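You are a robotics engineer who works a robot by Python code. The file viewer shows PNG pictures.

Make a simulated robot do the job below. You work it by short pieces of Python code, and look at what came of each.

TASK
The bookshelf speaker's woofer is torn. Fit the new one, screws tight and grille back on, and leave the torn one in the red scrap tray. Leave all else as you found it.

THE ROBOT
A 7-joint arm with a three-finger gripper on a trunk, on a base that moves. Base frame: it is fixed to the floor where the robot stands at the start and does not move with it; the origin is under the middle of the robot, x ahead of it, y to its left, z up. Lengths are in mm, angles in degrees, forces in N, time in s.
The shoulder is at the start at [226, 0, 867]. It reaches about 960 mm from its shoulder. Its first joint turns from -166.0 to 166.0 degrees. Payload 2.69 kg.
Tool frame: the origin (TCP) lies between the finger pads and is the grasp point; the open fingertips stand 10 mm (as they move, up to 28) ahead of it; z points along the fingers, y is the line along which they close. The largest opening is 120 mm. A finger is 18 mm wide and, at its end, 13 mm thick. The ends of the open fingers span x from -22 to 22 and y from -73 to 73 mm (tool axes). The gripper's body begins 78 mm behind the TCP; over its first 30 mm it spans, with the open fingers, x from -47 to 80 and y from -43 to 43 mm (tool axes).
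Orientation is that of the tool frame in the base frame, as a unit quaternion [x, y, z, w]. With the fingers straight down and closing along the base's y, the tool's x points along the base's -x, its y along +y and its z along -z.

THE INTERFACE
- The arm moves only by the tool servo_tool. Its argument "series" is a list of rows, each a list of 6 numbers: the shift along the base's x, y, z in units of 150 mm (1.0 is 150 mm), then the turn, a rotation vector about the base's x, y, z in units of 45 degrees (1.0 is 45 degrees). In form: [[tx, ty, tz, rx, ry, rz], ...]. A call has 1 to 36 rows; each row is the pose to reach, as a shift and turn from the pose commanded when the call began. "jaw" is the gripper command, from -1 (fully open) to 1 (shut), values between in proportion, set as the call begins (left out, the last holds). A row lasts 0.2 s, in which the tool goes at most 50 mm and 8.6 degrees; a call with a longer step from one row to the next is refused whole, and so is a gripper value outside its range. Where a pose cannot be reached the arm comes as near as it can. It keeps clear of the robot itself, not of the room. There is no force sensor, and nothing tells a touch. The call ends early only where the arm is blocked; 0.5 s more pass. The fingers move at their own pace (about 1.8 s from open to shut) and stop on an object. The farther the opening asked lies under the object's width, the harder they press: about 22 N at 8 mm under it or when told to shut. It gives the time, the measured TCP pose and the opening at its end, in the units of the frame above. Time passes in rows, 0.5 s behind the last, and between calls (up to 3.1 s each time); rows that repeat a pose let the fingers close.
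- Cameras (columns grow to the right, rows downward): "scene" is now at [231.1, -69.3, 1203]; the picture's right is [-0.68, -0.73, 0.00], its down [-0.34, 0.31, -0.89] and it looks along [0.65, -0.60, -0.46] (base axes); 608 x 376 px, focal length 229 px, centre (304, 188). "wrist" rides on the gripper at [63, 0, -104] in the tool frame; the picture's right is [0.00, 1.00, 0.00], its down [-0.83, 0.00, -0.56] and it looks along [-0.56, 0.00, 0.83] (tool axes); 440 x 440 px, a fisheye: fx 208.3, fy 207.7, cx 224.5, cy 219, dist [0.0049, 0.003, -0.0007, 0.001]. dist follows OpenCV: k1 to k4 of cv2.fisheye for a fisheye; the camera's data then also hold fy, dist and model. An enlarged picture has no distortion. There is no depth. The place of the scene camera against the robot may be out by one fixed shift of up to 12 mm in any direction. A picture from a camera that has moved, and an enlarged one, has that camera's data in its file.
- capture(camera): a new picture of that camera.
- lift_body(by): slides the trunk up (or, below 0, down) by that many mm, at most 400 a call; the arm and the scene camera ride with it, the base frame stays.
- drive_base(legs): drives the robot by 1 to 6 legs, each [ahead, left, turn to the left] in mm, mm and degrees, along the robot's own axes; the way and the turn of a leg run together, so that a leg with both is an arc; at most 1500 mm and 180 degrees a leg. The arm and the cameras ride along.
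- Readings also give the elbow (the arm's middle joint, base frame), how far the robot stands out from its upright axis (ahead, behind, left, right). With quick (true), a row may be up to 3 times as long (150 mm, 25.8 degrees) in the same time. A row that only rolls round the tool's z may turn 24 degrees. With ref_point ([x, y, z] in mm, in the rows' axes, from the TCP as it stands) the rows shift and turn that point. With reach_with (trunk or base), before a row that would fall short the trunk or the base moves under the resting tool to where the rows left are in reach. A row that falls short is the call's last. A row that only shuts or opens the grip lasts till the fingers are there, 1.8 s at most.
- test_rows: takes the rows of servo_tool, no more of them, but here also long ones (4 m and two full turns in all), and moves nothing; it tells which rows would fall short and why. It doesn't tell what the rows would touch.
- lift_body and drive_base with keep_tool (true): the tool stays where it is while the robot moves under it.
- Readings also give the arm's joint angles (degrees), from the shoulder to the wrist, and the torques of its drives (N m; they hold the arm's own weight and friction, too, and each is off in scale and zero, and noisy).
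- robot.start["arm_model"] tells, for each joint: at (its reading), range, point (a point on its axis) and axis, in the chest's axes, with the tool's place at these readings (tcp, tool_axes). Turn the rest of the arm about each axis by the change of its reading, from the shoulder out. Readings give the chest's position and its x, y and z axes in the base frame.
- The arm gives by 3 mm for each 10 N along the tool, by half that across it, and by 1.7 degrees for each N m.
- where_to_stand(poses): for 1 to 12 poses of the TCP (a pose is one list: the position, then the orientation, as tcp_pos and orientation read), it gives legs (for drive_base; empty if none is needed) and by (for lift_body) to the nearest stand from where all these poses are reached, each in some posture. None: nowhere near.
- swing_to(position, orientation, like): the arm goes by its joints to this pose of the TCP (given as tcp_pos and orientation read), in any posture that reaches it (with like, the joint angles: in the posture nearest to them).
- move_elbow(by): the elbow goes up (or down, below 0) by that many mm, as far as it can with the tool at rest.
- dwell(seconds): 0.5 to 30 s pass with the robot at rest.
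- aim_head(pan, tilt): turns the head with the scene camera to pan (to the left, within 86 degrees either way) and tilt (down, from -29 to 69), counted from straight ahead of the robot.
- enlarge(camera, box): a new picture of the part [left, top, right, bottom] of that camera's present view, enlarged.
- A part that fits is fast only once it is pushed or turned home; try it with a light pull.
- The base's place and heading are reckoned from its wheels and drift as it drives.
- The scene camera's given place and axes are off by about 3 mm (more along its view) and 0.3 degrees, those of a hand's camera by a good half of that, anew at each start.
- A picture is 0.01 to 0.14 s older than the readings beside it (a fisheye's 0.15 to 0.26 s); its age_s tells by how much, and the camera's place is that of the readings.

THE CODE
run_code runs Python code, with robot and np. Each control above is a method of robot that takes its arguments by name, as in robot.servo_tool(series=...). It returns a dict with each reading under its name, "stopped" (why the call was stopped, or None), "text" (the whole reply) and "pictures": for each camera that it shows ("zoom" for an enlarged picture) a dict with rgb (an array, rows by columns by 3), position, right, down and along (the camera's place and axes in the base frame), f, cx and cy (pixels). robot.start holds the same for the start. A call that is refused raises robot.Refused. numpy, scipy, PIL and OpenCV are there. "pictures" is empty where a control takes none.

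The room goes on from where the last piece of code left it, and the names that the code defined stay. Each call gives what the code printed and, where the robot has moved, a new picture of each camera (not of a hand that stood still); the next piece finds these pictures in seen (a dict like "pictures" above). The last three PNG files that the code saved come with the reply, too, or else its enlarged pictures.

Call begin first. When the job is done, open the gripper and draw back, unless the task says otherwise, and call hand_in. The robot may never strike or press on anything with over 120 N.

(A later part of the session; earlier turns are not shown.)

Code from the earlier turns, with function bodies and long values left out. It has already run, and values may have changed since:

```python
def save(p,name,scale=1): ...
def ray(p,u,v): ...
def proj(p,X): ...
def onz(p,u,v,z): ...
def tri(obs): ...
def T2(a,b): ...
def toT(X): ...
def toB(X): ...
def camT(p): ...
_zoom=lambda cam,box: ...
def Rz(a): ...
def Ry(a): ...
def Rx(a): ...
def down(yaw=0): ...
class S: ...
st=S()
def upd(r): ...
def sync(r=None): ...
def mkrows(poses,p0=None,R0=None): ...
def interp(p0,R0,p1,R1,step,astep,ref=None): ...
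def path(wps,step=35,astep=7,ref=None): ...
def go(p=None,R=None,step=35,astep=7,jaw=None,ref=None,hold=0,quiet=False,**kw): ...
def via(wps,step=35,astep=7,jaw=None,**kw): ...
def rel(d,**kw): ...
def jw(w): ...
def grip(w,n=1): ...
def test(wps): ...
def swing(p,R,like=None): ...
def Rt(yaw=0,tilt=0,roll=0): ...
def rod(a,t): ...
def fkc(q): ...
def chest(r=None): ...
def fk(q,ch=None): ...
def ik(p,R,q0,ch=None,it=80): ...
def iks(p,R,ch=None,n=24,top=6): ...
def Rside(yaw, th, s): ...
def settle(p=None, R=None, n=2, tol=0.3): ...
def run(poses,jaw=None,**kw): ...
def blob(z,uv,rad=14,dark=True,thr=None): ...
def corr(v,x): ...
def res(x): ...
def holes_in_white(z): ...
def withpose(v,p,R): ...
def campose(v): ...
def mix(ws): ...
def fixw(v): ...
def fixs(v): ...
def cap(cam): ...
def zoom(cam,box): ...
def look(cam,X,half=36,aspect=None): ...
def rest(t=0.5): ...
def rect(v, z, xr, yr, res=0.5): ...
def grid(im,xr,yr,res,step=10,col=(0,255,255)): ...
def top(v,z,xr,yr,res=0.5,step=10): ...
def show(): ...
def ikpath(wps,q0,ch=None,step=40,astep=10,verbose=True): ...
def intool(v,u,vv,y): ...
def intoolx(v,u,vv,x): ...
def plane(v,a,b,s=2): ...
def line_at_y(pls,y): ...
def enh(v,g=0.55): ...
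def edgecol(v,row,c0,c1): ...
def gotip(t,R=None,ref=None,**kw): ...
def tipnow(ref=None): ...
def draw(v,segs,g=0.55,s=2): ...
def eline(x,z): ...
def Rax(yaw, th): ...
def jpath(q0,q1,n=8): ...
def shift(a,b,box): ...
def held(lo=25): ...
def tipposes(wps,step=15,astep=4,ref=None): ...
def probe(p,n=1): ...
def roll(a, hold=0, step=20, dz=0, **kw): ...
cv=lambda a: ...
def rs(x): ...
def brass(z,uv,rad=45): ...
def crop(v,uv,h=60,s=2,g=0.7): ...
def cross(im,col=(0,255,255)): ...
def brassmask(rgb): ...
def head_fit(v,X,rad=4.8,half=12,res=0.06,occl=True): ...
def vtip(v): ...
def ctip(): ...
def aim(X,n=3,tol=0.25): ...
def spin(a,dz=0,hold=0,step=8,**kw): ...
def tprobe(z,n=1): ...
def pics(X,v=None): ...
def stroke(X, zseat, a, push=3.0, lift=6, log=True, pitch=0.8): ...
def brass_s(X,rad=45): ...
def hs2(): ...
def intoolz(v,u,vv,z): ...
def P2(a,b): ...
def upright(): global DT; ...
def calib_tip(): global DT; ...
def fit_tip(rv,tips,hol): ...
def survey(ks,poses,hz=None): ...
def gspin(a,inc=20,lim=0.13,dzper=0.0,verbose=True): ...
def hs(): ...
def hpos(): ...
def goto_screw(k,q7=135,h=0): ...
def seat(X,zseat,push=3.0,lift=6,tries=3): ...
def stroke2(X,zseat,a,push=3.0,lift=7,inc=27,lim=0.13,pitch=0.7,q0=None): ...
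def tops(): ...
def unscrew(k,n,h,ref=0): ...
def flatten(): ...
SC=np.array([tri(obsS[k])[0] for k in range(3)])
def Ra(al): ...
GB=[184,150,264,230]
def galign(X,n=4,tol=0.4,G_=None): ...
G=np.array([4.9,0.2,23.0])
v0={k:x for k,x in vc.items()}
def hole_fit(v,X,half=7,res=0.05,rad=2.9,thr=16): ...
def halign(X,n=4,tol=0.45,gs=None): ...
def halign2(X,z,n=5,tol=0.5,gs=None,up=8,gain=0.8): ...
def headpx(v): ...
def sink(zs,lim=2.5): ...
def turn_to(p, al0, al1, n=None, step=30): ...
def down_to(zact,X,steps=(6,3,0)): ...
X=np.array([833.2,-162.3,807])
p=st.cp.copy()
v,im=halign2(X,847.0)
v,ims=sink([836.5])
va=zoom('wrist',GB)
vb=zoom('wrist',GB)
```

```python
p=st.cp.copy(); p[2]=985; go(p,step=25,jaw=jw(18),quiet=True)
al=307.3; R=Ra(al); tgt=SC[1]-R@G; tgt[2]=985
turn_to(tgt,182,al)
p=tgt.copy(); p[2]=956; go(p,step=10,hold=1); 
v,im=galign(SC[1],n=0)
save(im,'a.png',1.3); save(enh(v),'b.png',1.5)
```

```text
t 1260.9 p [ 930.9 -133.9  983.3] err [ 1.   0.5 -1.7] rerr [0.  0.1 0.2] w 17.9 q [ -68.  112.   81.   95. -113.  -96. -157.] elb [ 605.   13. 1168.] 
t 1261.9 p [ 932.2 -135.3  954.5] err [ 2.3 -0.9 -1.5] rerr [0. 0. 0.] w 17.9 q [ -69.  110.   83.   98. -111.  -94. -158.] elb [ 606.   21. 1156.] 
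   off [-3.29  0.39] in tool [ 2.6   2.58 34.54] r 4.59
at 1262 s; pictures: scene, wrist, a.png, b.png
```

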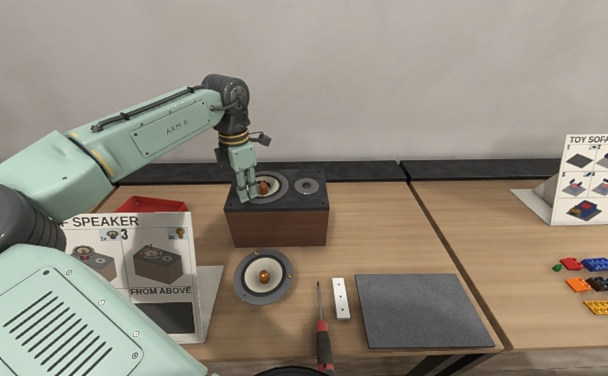

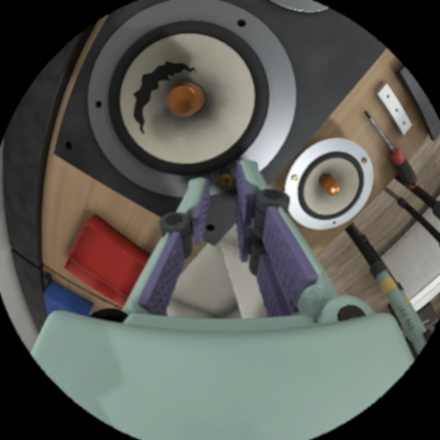

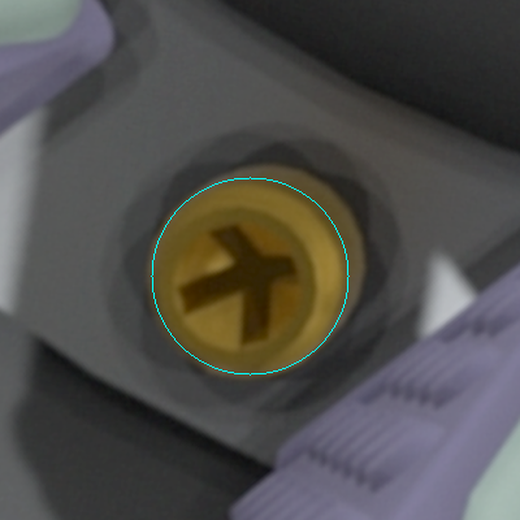

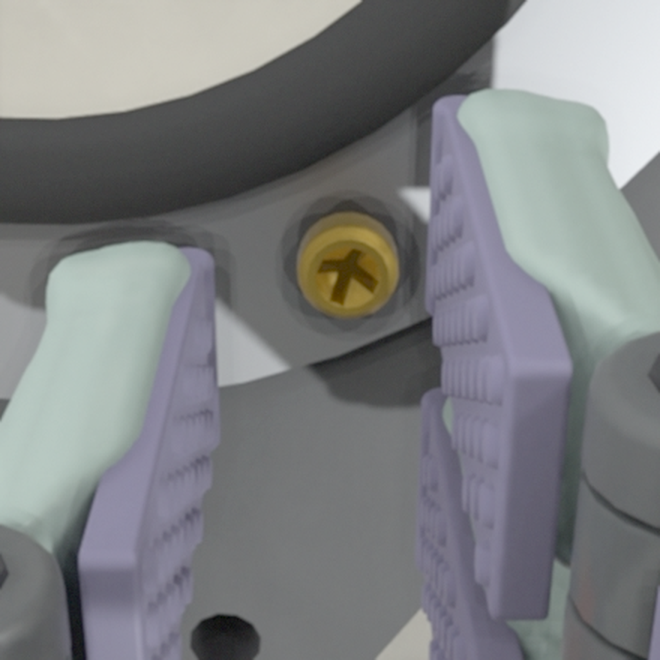

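```python
v,im=galign(SC[1],n=3,tol=0.8,G_=np.array([4.6,0.2,23]))
grip(15,2)
v=down_to(943.6,SC[1])
v,im=galign(SC[1],n=0)
save(im,'a.png',1.3); save(np.hstack([enh(v),enh(v0)]),'b.png',1.5)
```

```text
off [-3.03  0.17] in tool [ 2.64  2.5  34.54] r 4.58
   off [0.17 0.04] in tool [ 4.67  0.04 34.12] r 4.56
t 1264.4 p [ 927.5 -134.6  954. ] err [ 0.  -0.3 -2. ] rerr [0. 0. 0.] w 14.8 q [ -69.  110.   83.   98. -111.  -94. -158.] elb [ 602.   20. 1155.] 
[ 927.5 -134.3  951.6] [ 929.1 -134.3  951. ] [207.2 170.4 134.  205. ] [18.04 -9.11 -2.83 -0.04  0.  ]
[ 927.5 -134.3  947.9] [ 927.8 -133.7  946. ] [212.5 181.9 144.  218. ] [17.99 -8.99 -2.76 -0.04 -0.01]
[ 927.5 -134.3  945.2] [ 927.8 -133.3  945.5] [206.  183.7 145.  220. ] [17.52 -8.97 -2.86 -0.04  0.01]
   off [1.06 0.23] in tool [ 5.36 -0.78 25.65] r 4.55
at 1269 s; pictures: scene, wrist, a.png, b.png
```

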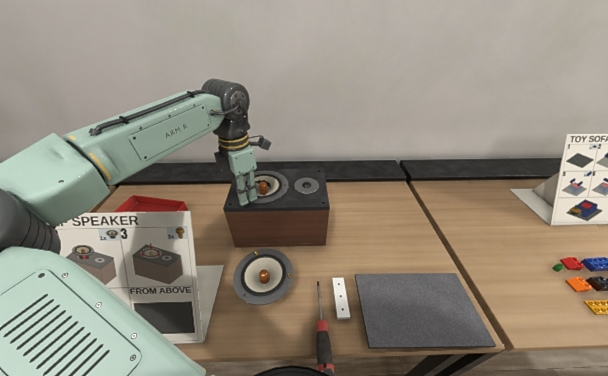

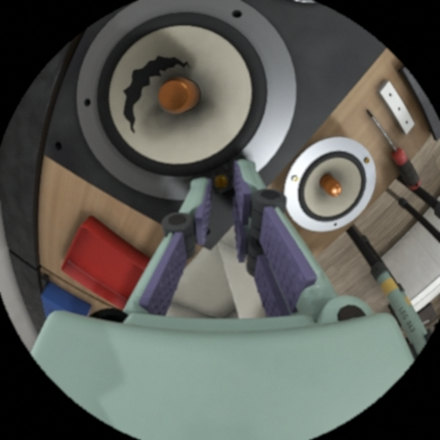

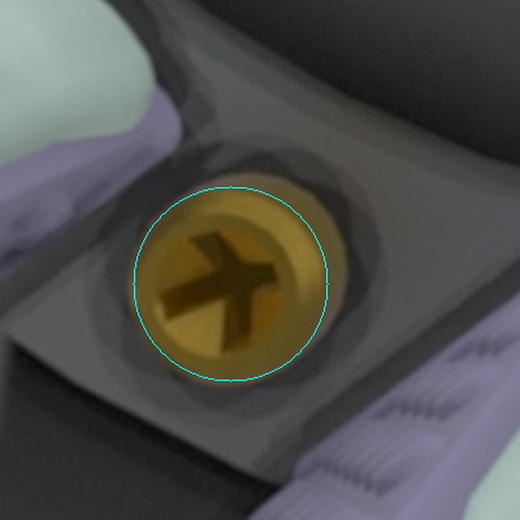

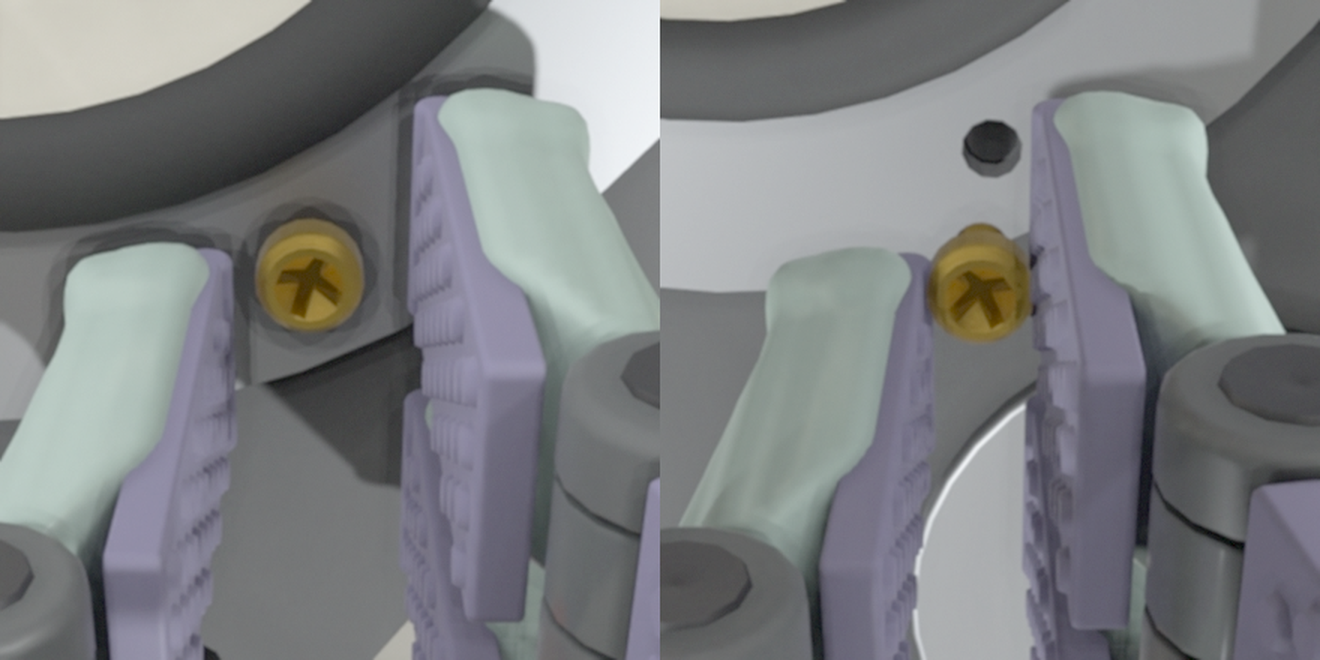

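```python
d=st.cR@np.array([0.3,-0.8,0]); rel([d[0],d[1],-1.2],step=2,hold=1); rest()
v=zoom('wrist',GB); print(headpx(v).round(1),v['tp'].round(1),st.tau)
save(enh(v),'b.png',1.5)
```

```text
t 1270.0 p [ 927.7 -133.5  943.2] err [-0.6  0.6 -0.8] rerr [0. 0. 0.] w 14.8 q [ -69.  110.   84.   99. -111.  -92. -158.] elb [ 604.   19. 1153.] 
[215.9 194.1 155.  231. ] [ 928.7 -133.3  943.9] [ 0.27 17.66 -8.95 -2.75 -0.05  0.01 -0.03]
at 1270 s; pictures: scene, wrist, b.png
```

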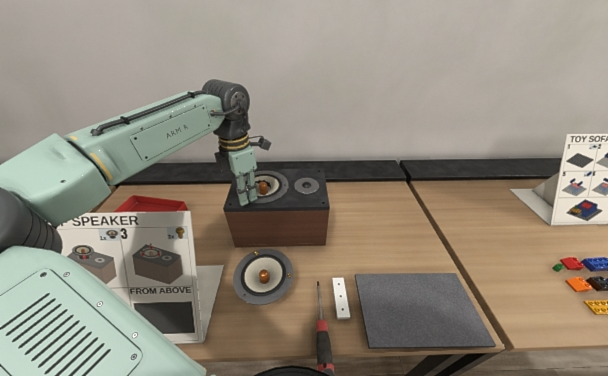

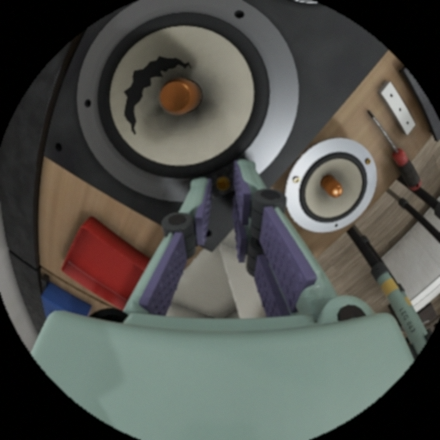

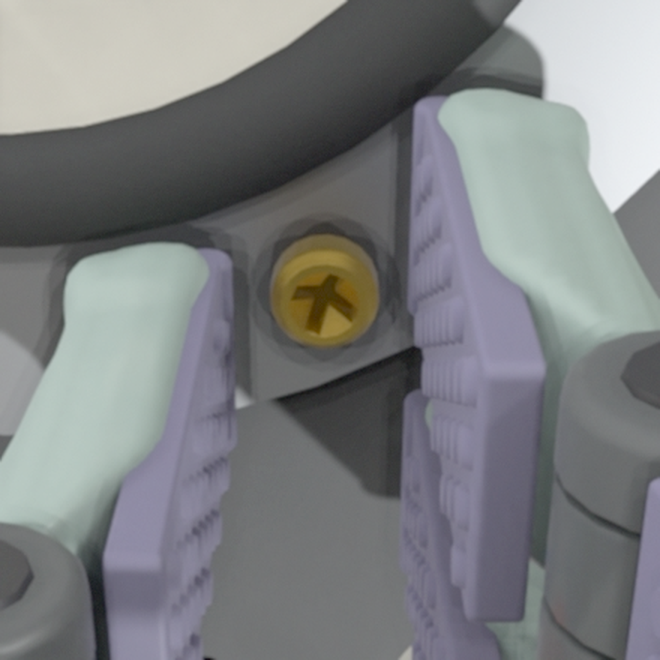

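```python
grip(0,5); rest(); v1=zoom('wrist',GB); print(headpx(v1).round(1),st.w)
assert 8.3<st.w<9.3
rel([0,0,4],step=1,hold=1); va=zoom('wrist',GB); print(headpx(va).round(1))
rel([0,0,8],step=2,hold=1); rest(); vb=zoom('wrist',GB); print(headpx(vb).round(1))
print('old hole ref',(vb['tR'].T@(hole_fit(vb,np.r_[SC[1][:2],914.8],rad=3.0)[0]-vb['tp'])).round(2))
rel([0,0,18],step=4,hold=1); vc=zoom('wrist',GB); print(headpx(vc).round(1))
save(np.hstack([enh(v1),enh(vb),enh(vc)]),'a.png',1.3)
```

```text
t 1272.0 p [ 927.8 -133.5  943.1] err [-0.5  0.5 -0.9] rerr [0. 0. 0.] w 8.4 q [ -69.  110.   84.   99. -111.  -92. -158.] elb [ 604.   19. 1153.] 
[213.  194.3 156.  231. ] 8.4
t 1273.6 p [ 928.9 -132.9  946.5] err [ 0.6  1.1 -1.5] rerr [0. 0. 0.] w 8.4 q [ -69.  110.   84.   99. -111.  -93. -158.] elb [ 601.   18. 1154.] 
[212.9 193.5 153.  230. ]
t 1274.7 p [ 928.8 -133.8  956. ] err [0.5 0.2 0. ] rerr [0. 0. 0.] w 8.4 q [ -69.  111.   83.   98. -112.  -93. -158.] elb [ 603.   15. 1159.] 
[213.4 192.6 150.  231. ]
old hole ref [ 4.09 -0.43 40.92]
t 1276.5 p [ 928.2 -133.8  972.4] err [-0.1  0.3 -1.6] rerr [0. 0. 0.] w 8.4 q [ -69.  112.   82.   97. -113.  -95. -157.] elb [ 603.   17. 1164.] 
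[213.  193.1 152.  230. ]
at 1277 s; pictures: scene, wrist, a.png
```

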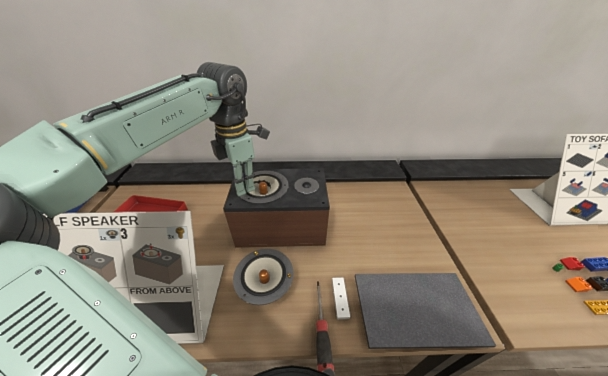

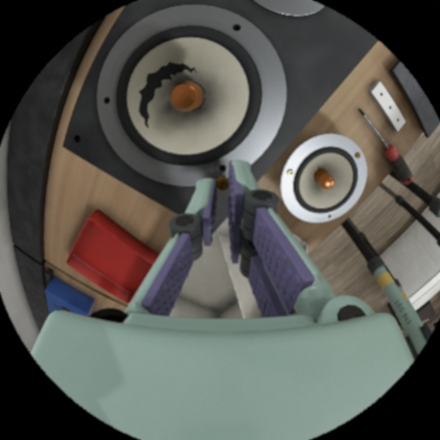

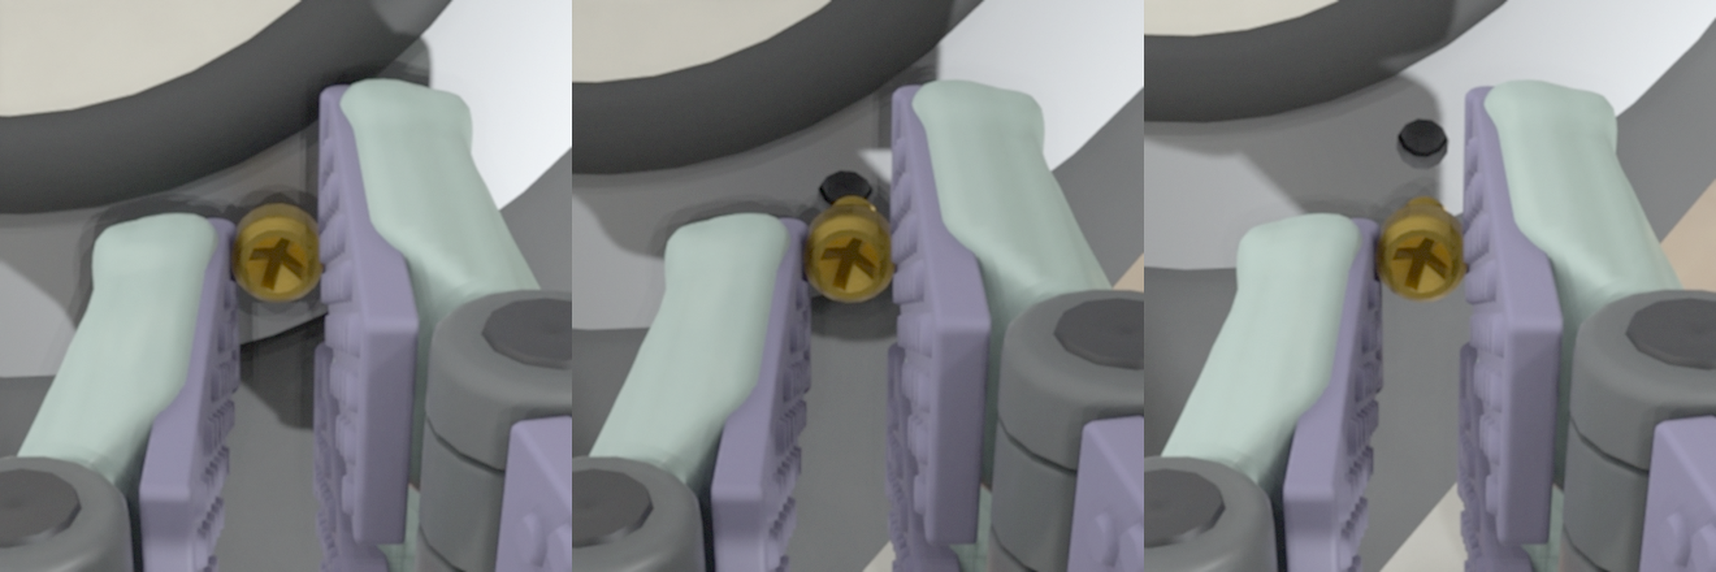

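```python
GS=np.array([4.3,0.4])
X=np.array([721.2,-154.8,807])
al=290; R=Ra(al); tgt=X-R@np.r_[GS,0]; tgt[2]=985
rel([0,0,10],step=6,quiet=True)
go(st.cp,R,astep=5,quiet=True)
go(tgt,R,step=20,astep=3)
go(tgt-[0,0,60],R,step=15)
go(tgt-[0,0,115],R,step=15,hold=1); rest()
v=zoom('wrist',GB); c,im=hole_fit(v,X,rad=3.0); print(c,(v['tR'].T@(c-v['tp'])).round(2),headpx(v).round(1))
save(im,'a.png',1.3); save(enh(v),'b.png',1.5)
```

```text
t 1281.3 p [ 721.3 -150.6  983.3] err [ 1.2  0.  -1.7] rerr [-0.1  0.   0.3] w 8.4 q [ -98.  108.   61.  132. -122.  -98. -150.] elb [ 430.   52. 1150.] 
t 1282.6 p [ 722.3 -148.8  924.1] err [ 2.2  1.8 -0.9] rerr [ 0.1 -0.   0.1] w 8.4 q [ -99.  104.   70.  137. -114.  -93. -151.] elb [ 429.   63. 1126.] 
t 1283.7 p [ 721.5 -150.1  867.4] err [ 1.4  0.6 -2.6] rerr [ 0.1 -0.   0.1] w 8.4 q [ -98.  101.   78.  141. -106.  -89. -153.] elb [ 435.   71. 1099.] 
[ 721.05 -154.2   807.  ] [ 3.8   1.68 60.96] [213.1 192.3 151.  230. ]
at 1284 s; pictures: scene, wrist, a.png, b.png
```

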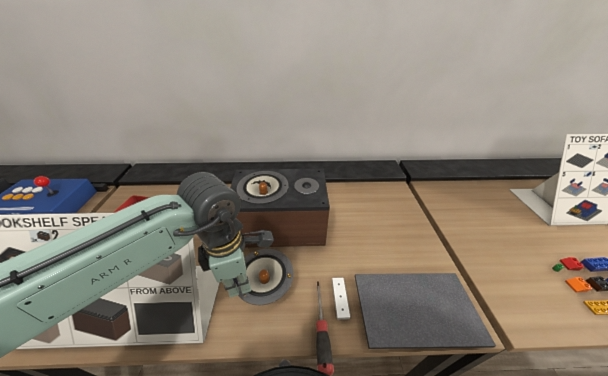

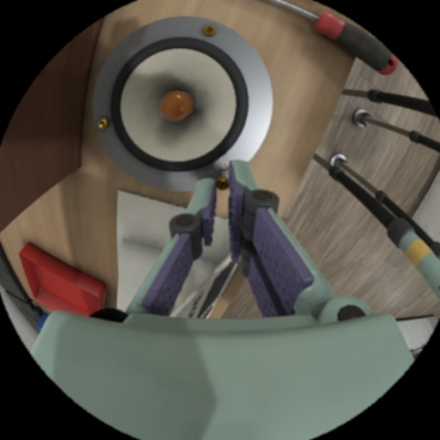

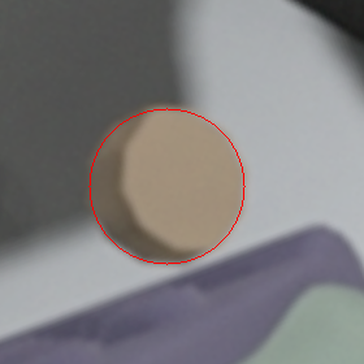

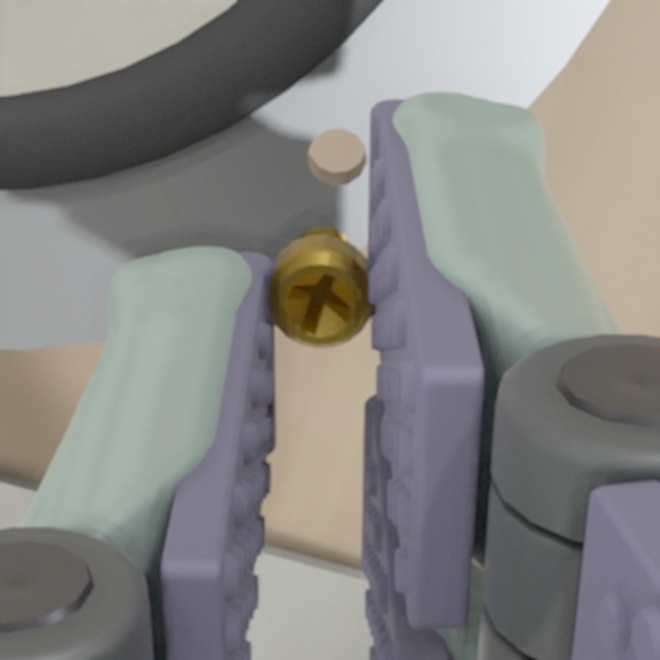

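```python
X=np.array([721.1,-154.3,807]); R=Ra(301); tgt=X-R@np.r_[GS,0]; tgt[2]=866; tgt[0]-=1.2; tgt[1]-=0.5
go(tgt,R,step=5,astep=4)
v,im=halign2(X,848.0)
save(im,'a.png',1.3); save(enh(v),'b.png',1.5)
```

```text
t 1285.1 p [ 718.1 -149.5  864.7] err [ 0.   1.4 -1.3] rerr [ 0.1  0.1 -0.1] w 8.4 q [ -99.  102.   80.  141. -106.  -87. -163.] elb [ 430.   68. 1111.] 
   cmd [ 718.03 -150.91  848.  ] hole [ 721.2 -154.4  807. ] in tool [ 4.85 -0.48 40.39]
   cmd [ 718.86 -150.92  848.  ] hole [ 720.95 -153.45  807.  ] in tool [ 4.85 -0.18 39.74]
   cmd [ 719.48 -151.06  848.  ] hole [ 721.   -153.05  807.  ] in tool [ 3.06  1.23 39.39]
   cmd [ 718.41 -150.55  848.  ] hole [ 721.   -153.85  807.  ] in tool [ 4.19  1.06 40.35]
   cmd [ 717.91 -150.74  848.  ] hole [ 720.75 -153.7   807.  ] in tool [ 4.65  0.15 40.1 ]
at 1297 s; pictures: scene, wrist, a.png, b.png
```

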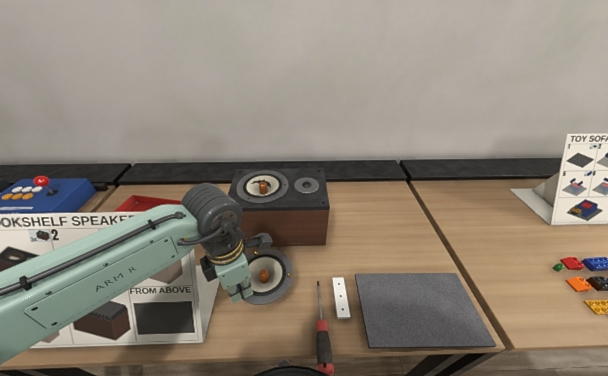

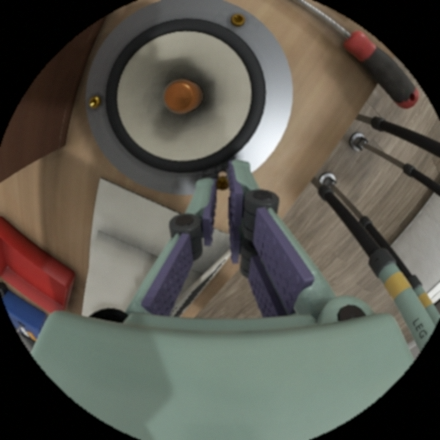

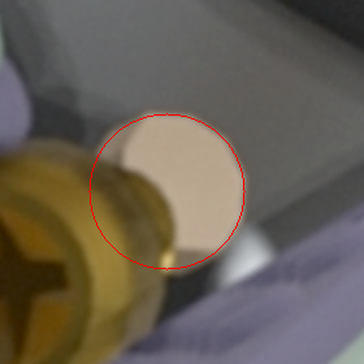

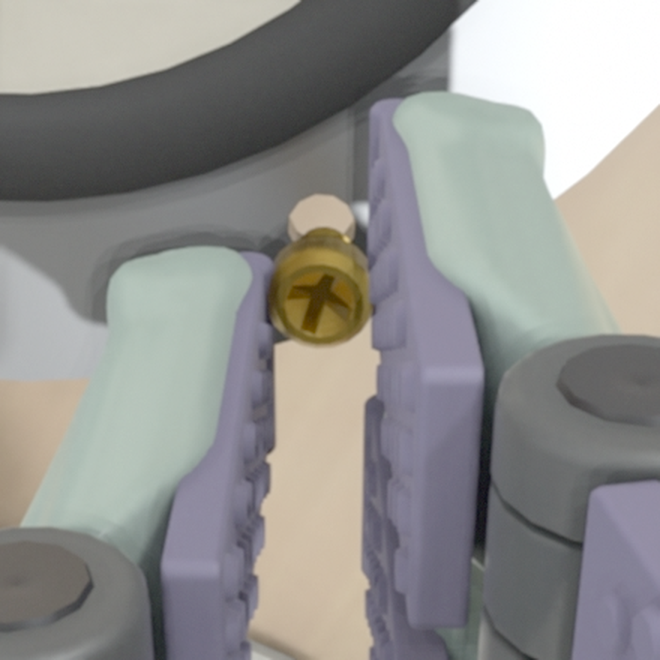

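```python
v,ims=sink([846,844,842,840,838])
rest(); v=zoom('wrist',GB); print(v['tp'])
save(np.hstack(ims+[enh(v)[90:270,130:300]]),'a.png',1.5)
```

```text
start [213.4 192.7 152.  230. ]
846 [ 718.6 -150.   845.1] [0.1 0.  0.  0. ] 8.4 [12.34 -6.81 -1.8  -0.07  0.04]
844 [ 718.5 -150.5  842.6] [0.3 0.1 0.  0. ] 8.4 [12.12 -7.05 -1.49  0.02  0.08]
842 [ 718.7 -150.7  841.5] [0.5 0.3 0.  0. ] 8.4 [12.2  -6.82 -1.45  0.05  0.1 ]
840 [ 718.6 -150.9  840.8] [ 0.6 -0.1 -3.   0. ] 8.4 [11.93 -6.41 -1.38  0.02  0.16]
838 [ 718.5 -150.9  840.7] [ 0.6 -0.4 -3.   0. ] 8.4 [11.4  -5.15 -1.46 -0.1   0.16]
[ 718.59 -150.85  840.66]
at 1300 s; pictures: scene, wrist, a.png
```

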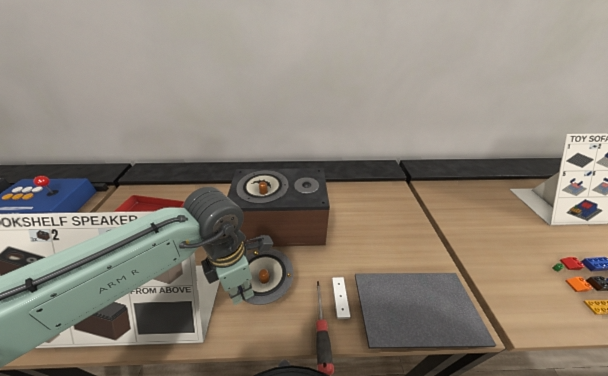

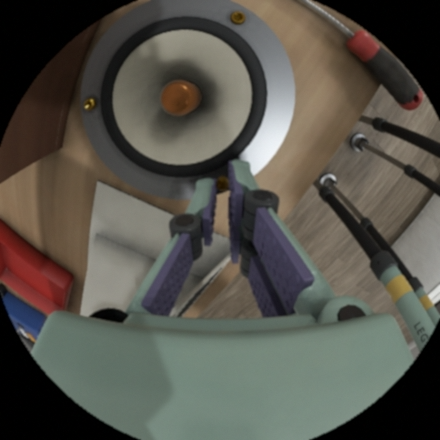

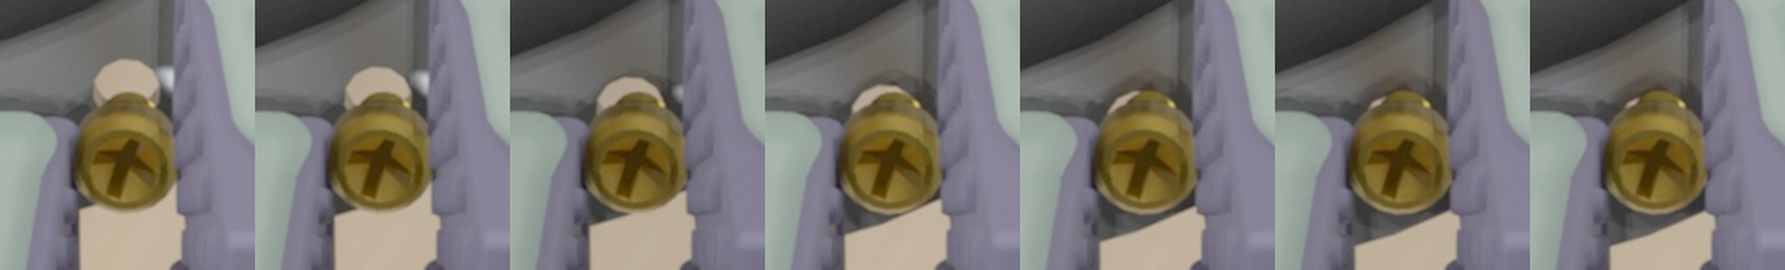

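```python
p=st.cp.copy(); p[2]=846; go(p,step=3,hold=1,quiet=True)
d=st.cR@np.array([-1.0,-0.7,0]); p[:2]+=d[:2]; go(p+[0,0,3],step=3,hold=1,quiet=True)
p[2]=843.5; go(p,step=2,hold=1); rest()
v=zoom('wrist',GB); print(v['tp'],headpx(v).round(1),st.tau)
save(enh(v)[90:270,130:300],'a.png',4)
```

```text
t 1302.6 p [ 718.7 -149.1  842.5] err [ 0.7  0.4 -1. ] rerr [ 0.   0.1 -0.1] w 8.4 q [ -99.  101.   83.  142. -103.  -86. -163.] elb [ 431.   68. 1098.] 
[ 719.15 -148.67  843.32] [213.5 192.8 152.  230. ] [ 0.29 12.74 -6.97 -1.82 -0.03  0.    0.01]
at 1303 s; pictures: scene, wrist, a.png
```

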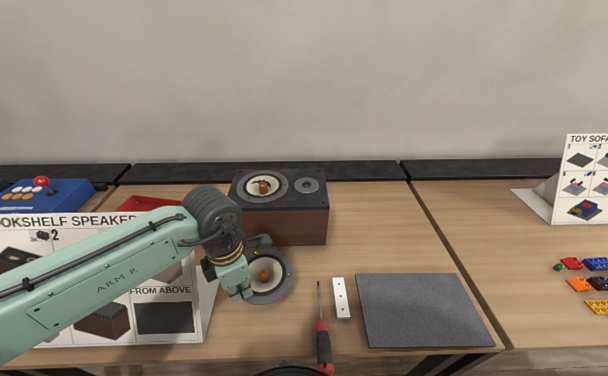

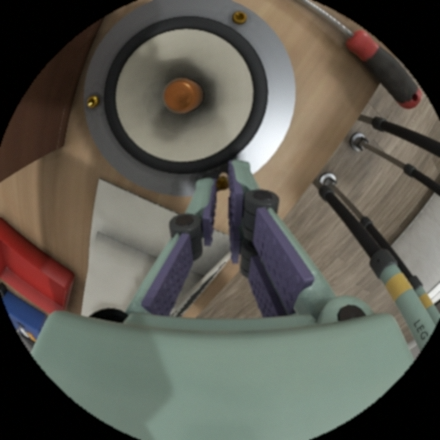

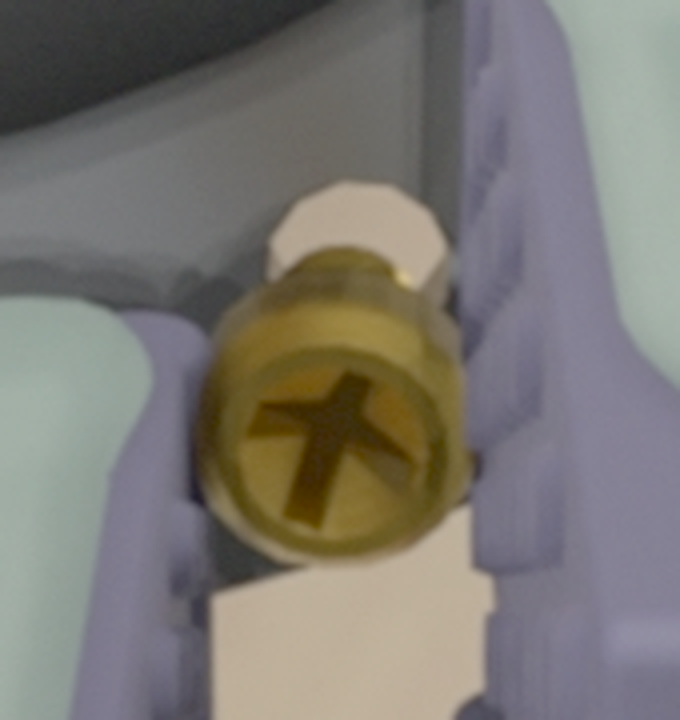

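```python
d=st.cR@np.array([0.2,0.3,0]); go(st.cp+[d[0],d[1],-1.2],step=2,hold=1,quiet=True)
v,ims=sink([841,839.5,838])
rest(); v=zoom('wrist',GB); print(v['tp'])
save(np.hstack(ims+[enh(v)[90:270,130:300]]),'a.png',2)
```

```text
start [213.3 193.  152.  230. ]
841 [ 719.1 -150.4  838.7] [0.  0.4 0.  0. ] 8.4 [12.17 -6.89 -1.22  0.05  0.11]
839.5 [ 718.9 -149.6  837.4] [0.3 0.4 1.  0. ] 8.4 [12.22 -6.92 -1.36  0.04  0.09]
838 [ 717.9 -149.7  834.9] [0.4 0.4 2.  0. ] 8.4 [12.24 -6.95 -1.41  0.02  0.07]
[ 717.94 -149.82  835.01]
at 1306 s; pictures: scene, wrist, a.png
```

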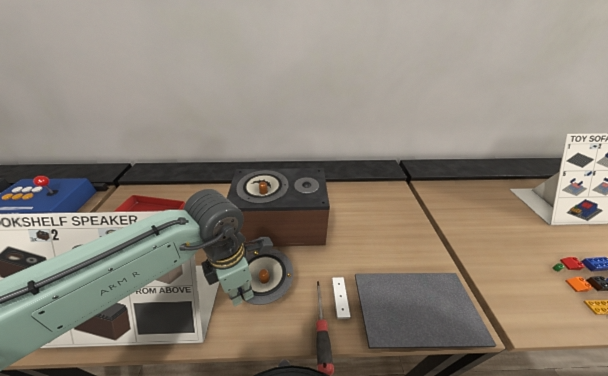

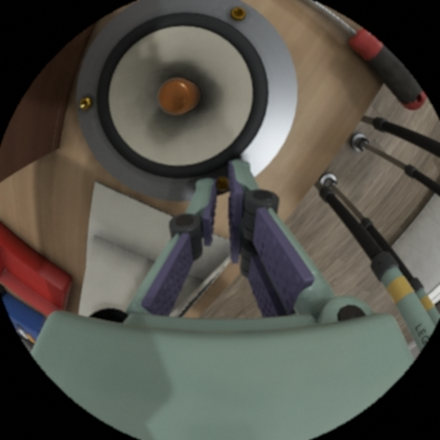

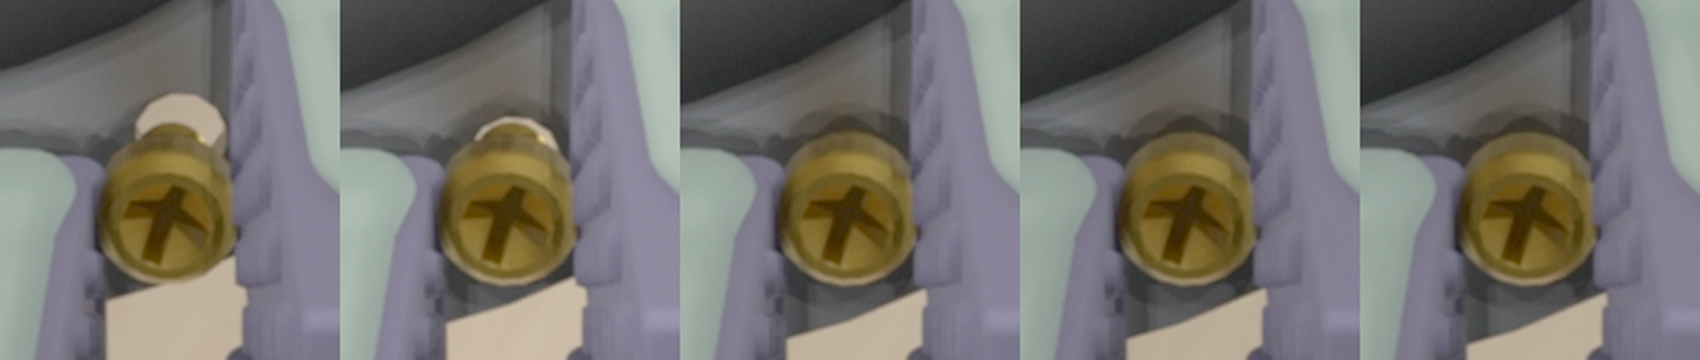

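```python
grip(15,4); rest(); va=zoom('wrist',GB)
rel([0,0,10],step=3,quiet=True); rel([0,0,30],step=10,hold=1); rest()
vb=zoom('wrist',GB)
save(np.hstack([enh(va),enh(vb)]),'a.png',1.2)
p=st.cp.copy(); p[2]=1000; go(p,step=25,jaw=jw(45),quiet=True)
OW=np.array([989.4,-168.3,914.8])
turn_to([OW[0],OW[1],1000],301,180); rest()
vw=look('wrist',OW,half=70); s=look('scene',OW,half=22)
save(enh(vw),'b.png',1.5); save(enh(s),'c.png',1.5)
```

```text
t 1306.9 p [ 716.8 -149.7  834.6] err [-1.   0.2 -3.4] rerr [ 0.1 -0.  -0.1] w 14.7 q [ -99.  101.   84.  142. -101.  -85. -164.] elb [ 431.   67. 1095.] 
t 1309.5 p [ 717.8 -148.2  877.6] err [-0.   1.7 -0.4] rerr [ 0.1 -0.  -0.1] w 14.7 q [-100.  103.   77.  141. -109.  -88. -162.] elb [ 426.   64. 1112.] 
t 1315.4 p [ 991.5 -169.6  997.5] err [ 2.1 -1.3 -2.5] rerr [-0.2  0.2 -0.2] w 44.7 q [ -55.  105.   76.   83. -104. -106.  -31.] elb [ 680.  -18. 1128.]
at 1316 s; pictures: scene, wrist, a.png, b.png, c.png
```

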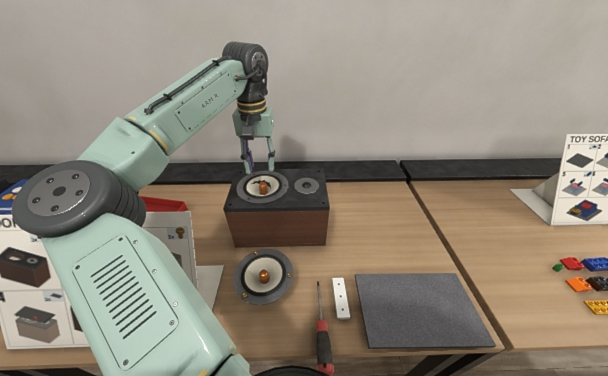

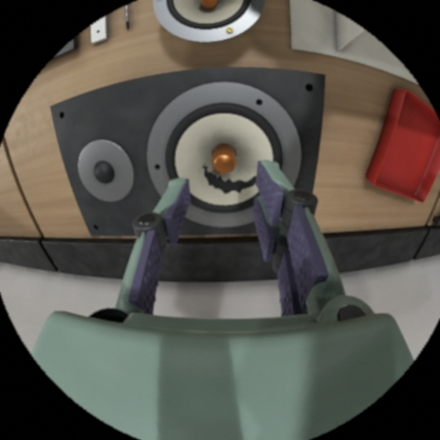

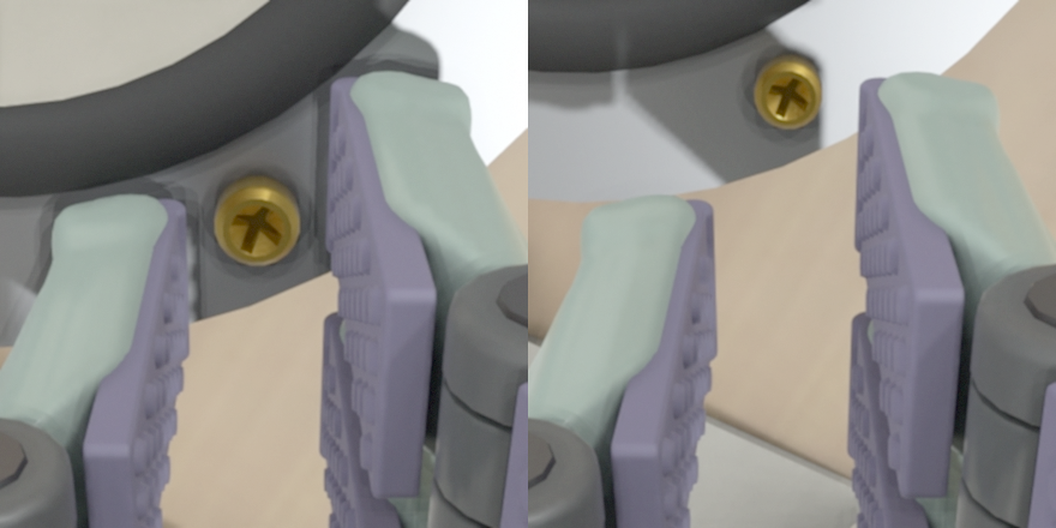

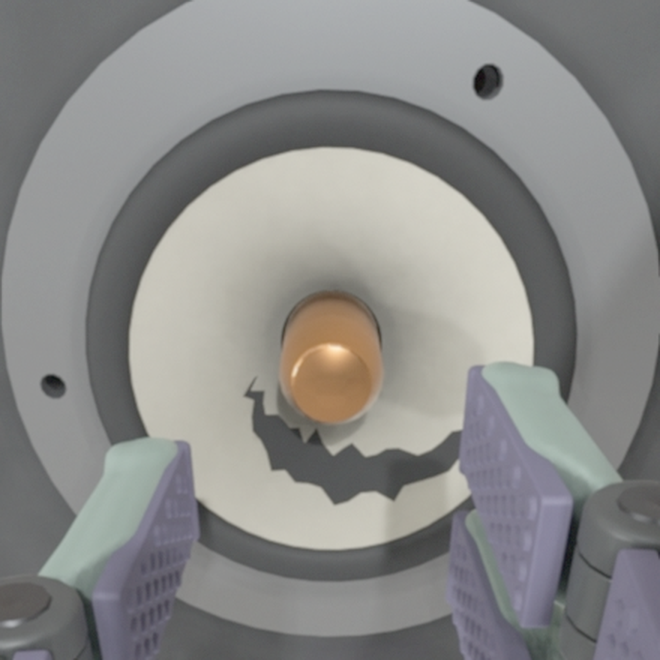

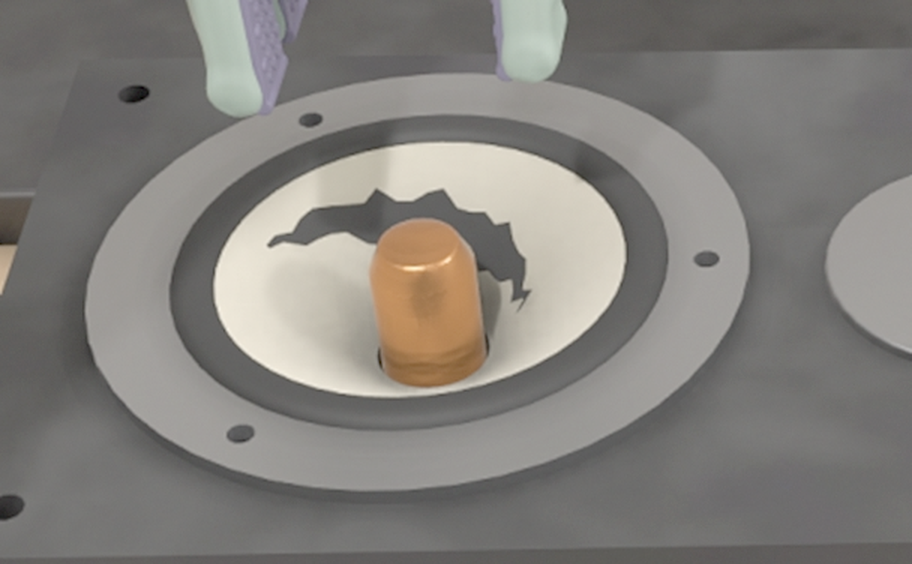

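```python
def holes_at(H0,rad=3.0,half=30):
    out=[];ims=[]
    for h in H0:
        v=look('wrist',h,half=half); c,im=hole_fit(v,h,rad=rad); out.append(c); ims.append(im)
    return np.array(out),np.hstack(ims)
OH0=np.column_stack([np.array(SC)[:,:2],[914.8]*3])
A1,i1=holes_at(OH0[:2]); print(A1, st.p)
vA=look('wrist',OW,half=40)
turn_to([OW[0]+10,OW[1]-25,1000],180,110); rest()
A2,i2=holes_at(OH0[1:]); print(A2, st.p)
vB=look('wrist',OW,half=40)
save(np.hstack([i1,i2]),'a.png',1); save(np.hstack([enh(vA),enh(vB)]),'b.png',1.5)
```

```text
[[ 993.45 -232.53  914.8 ]
 [ 932.86 -137.96  914.8 ]] [ 991.11 -169.56  997.7 ]
t 1318.3 p [ 999.8 -193.7  997.1] err [ 0.4 -0.4 -2.9] rerr [ 0.   0.1 -0.2] w 44.7 q [ -52.  106.   78.   82. -105. -104.   37.] elb [ 692.  -35. 1137.] 
[[ 931.46 -137.66  914.8 ]
 [1043.31 -132.39  914.8 ]] [ 999.96 -193.41  996.9 ]
at 1319 s; pictures: scene, wrist, a.png, b.png
```

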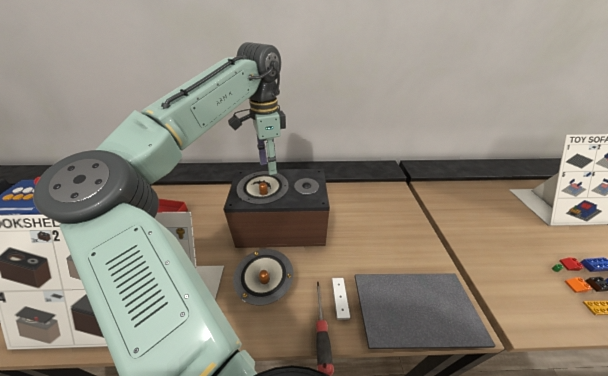

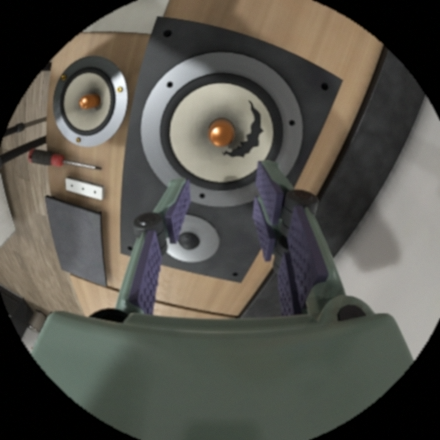

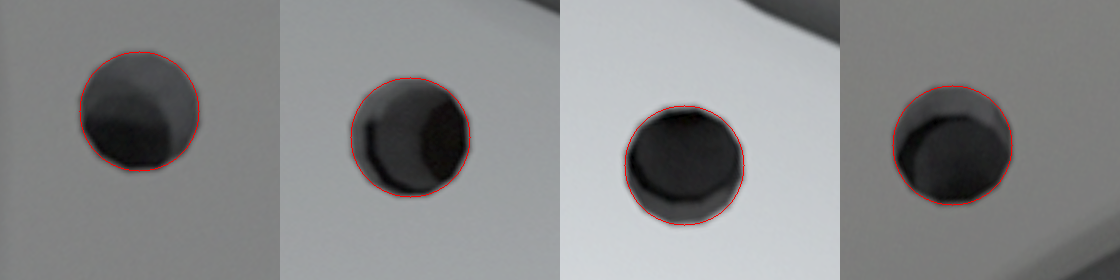

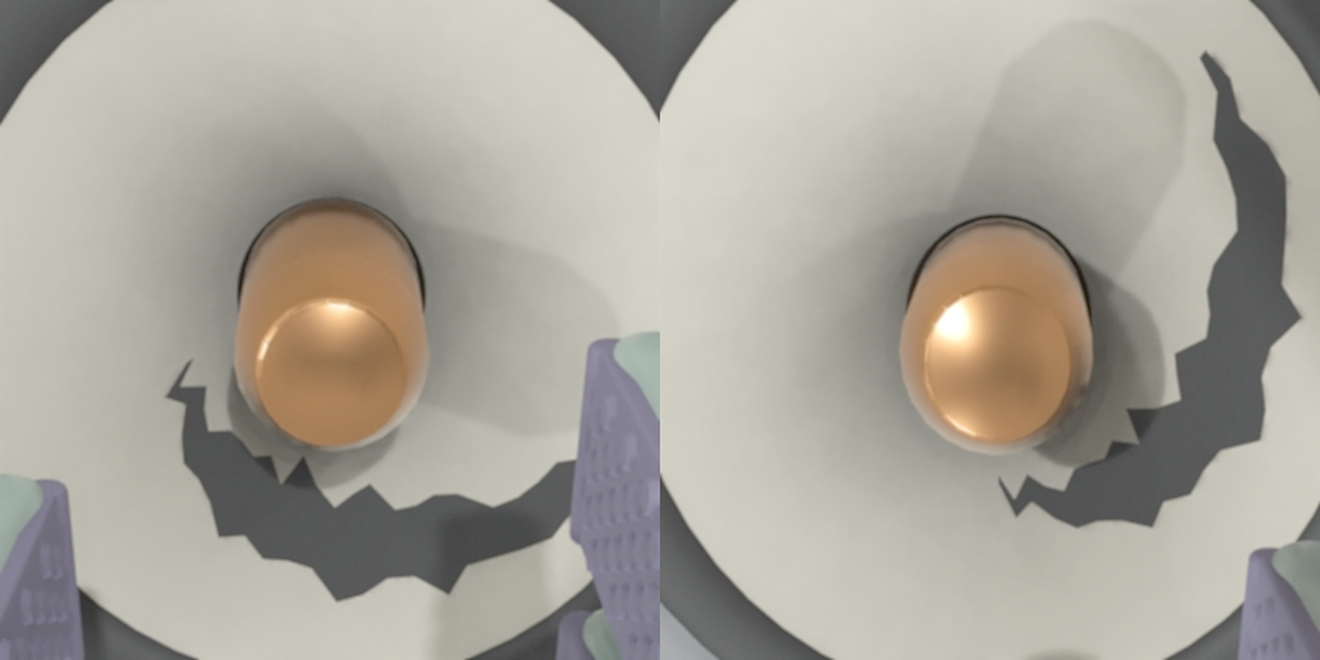

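```python
OH=np.array([[993.0,-232.5,914.8],[932.2,-137.8,914.8],[1043.7,-132.6,914.8]]); OW=OH.mean(0); print(OW)
def axis_z(v,px,C):
    zs=np.arange(870,940,0.1); P=np.column_stack([np.full_like(zs,C[0]),np.full_like(zs,C[1]),zs]); e=np.linalg.norm(proj(v,P)-np.array(px),axis=1); i=e.argmin()
    d=(P[i]-v['position'])@v['along']; return round(zs[i],1),round(e[i],1),round(v['f']/d,2)
for nm,v,px,r in [('topA',vA,(331,372),74),('shoulderA',vA,(331,355),97),('baseA',vA,(332,290),93),('topB',vB,(997-660,364),73),('shB',vB,(996-660,354),97),('baseB',vB,(997-660,306),91)]:
    z,e,k=axis_z(v,np.array(px)/1.5,OW); print(nm,z,e,'r',round(r/1.5/k,1))
v=cap('wrist'); s=cap('scene')
```

```text
[ 989.63 -167.63  914.8 ]
topA 922.5 0.8 r 8.8
shoulderA 916.2 0.7 r 11.9
baseA 888.3 0.0 r 12.8
topB 917.9 1.9 r 9.0
shB 911.6 2.9 r 12.3
baseB 874.7 3.9 r 13.5
at 1319 s; pictures: none, as the robot has not moved
```

```python
R=Ra(180)
test([([990,-168,1050],R),([990,50,1050],R),([985,230,1050],R),([985,230,830],R)])
turn_to([990,-168,1040],110,180)
for y in [-80,10,100]:
    go([990,y,1040],step=30)
rest(); v=cap('wrist')
save(top(v,775,(820,1160),(60,400),0.5,20),'a.png')
```

```text
would fall short: row 3, 4 (row 3: the arm is stretched; short by 107.0 mm and 0.0 degrees; no clear posture reaches the last pose from here; it does with the base 100.0 mm ahead and 0.0 to the left; it does with the tool turned by [28.0, -12.0, 0.0] degrees about the base axes; with reach_with the robot looks for a place from which the rows are in reach)
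t 1321.2 p [ 991.9 -167.6 1038.7] err [ 1.9  0.4 -1.3] rerr [-0.1  0.1  0.1] w 44.7 q [ -55.  114.   80.   78. -112. -104.  -28.] elb [ 671.  -35. 1177.] 
t 1322.2 p [ 988.   -81.4 1041.3] err [-2.  -1.4  1.3] rerr [-0.2  0.1 -0. ] w 44.7 q [ -59.  113.   81.   72. -110. -105.  -16.] elb [ 648.  -16. 1171.] 
t 1323.2 p [ 988.3   10.8 1041.6] err [-1.7  0.8  1.6] rerr [-0.3 -0.1  0.1] w 44.7 q [ -60.  112.   83.   59. -106. -107.   -2.] elb [ 649.   -9. 1161.] 
t 1324.2 p [ 990.2   98.8 1038.7] err [ 0.2 -1.2 -1.3] rerr [-0.5  0.  -0.2] w 44.7 q [ -54.  111.   87.   36. -101. -109.   16.] elb [ 678.  -29. 1153.]
at 1325 s; pictures: scene, wrist, a.png
```

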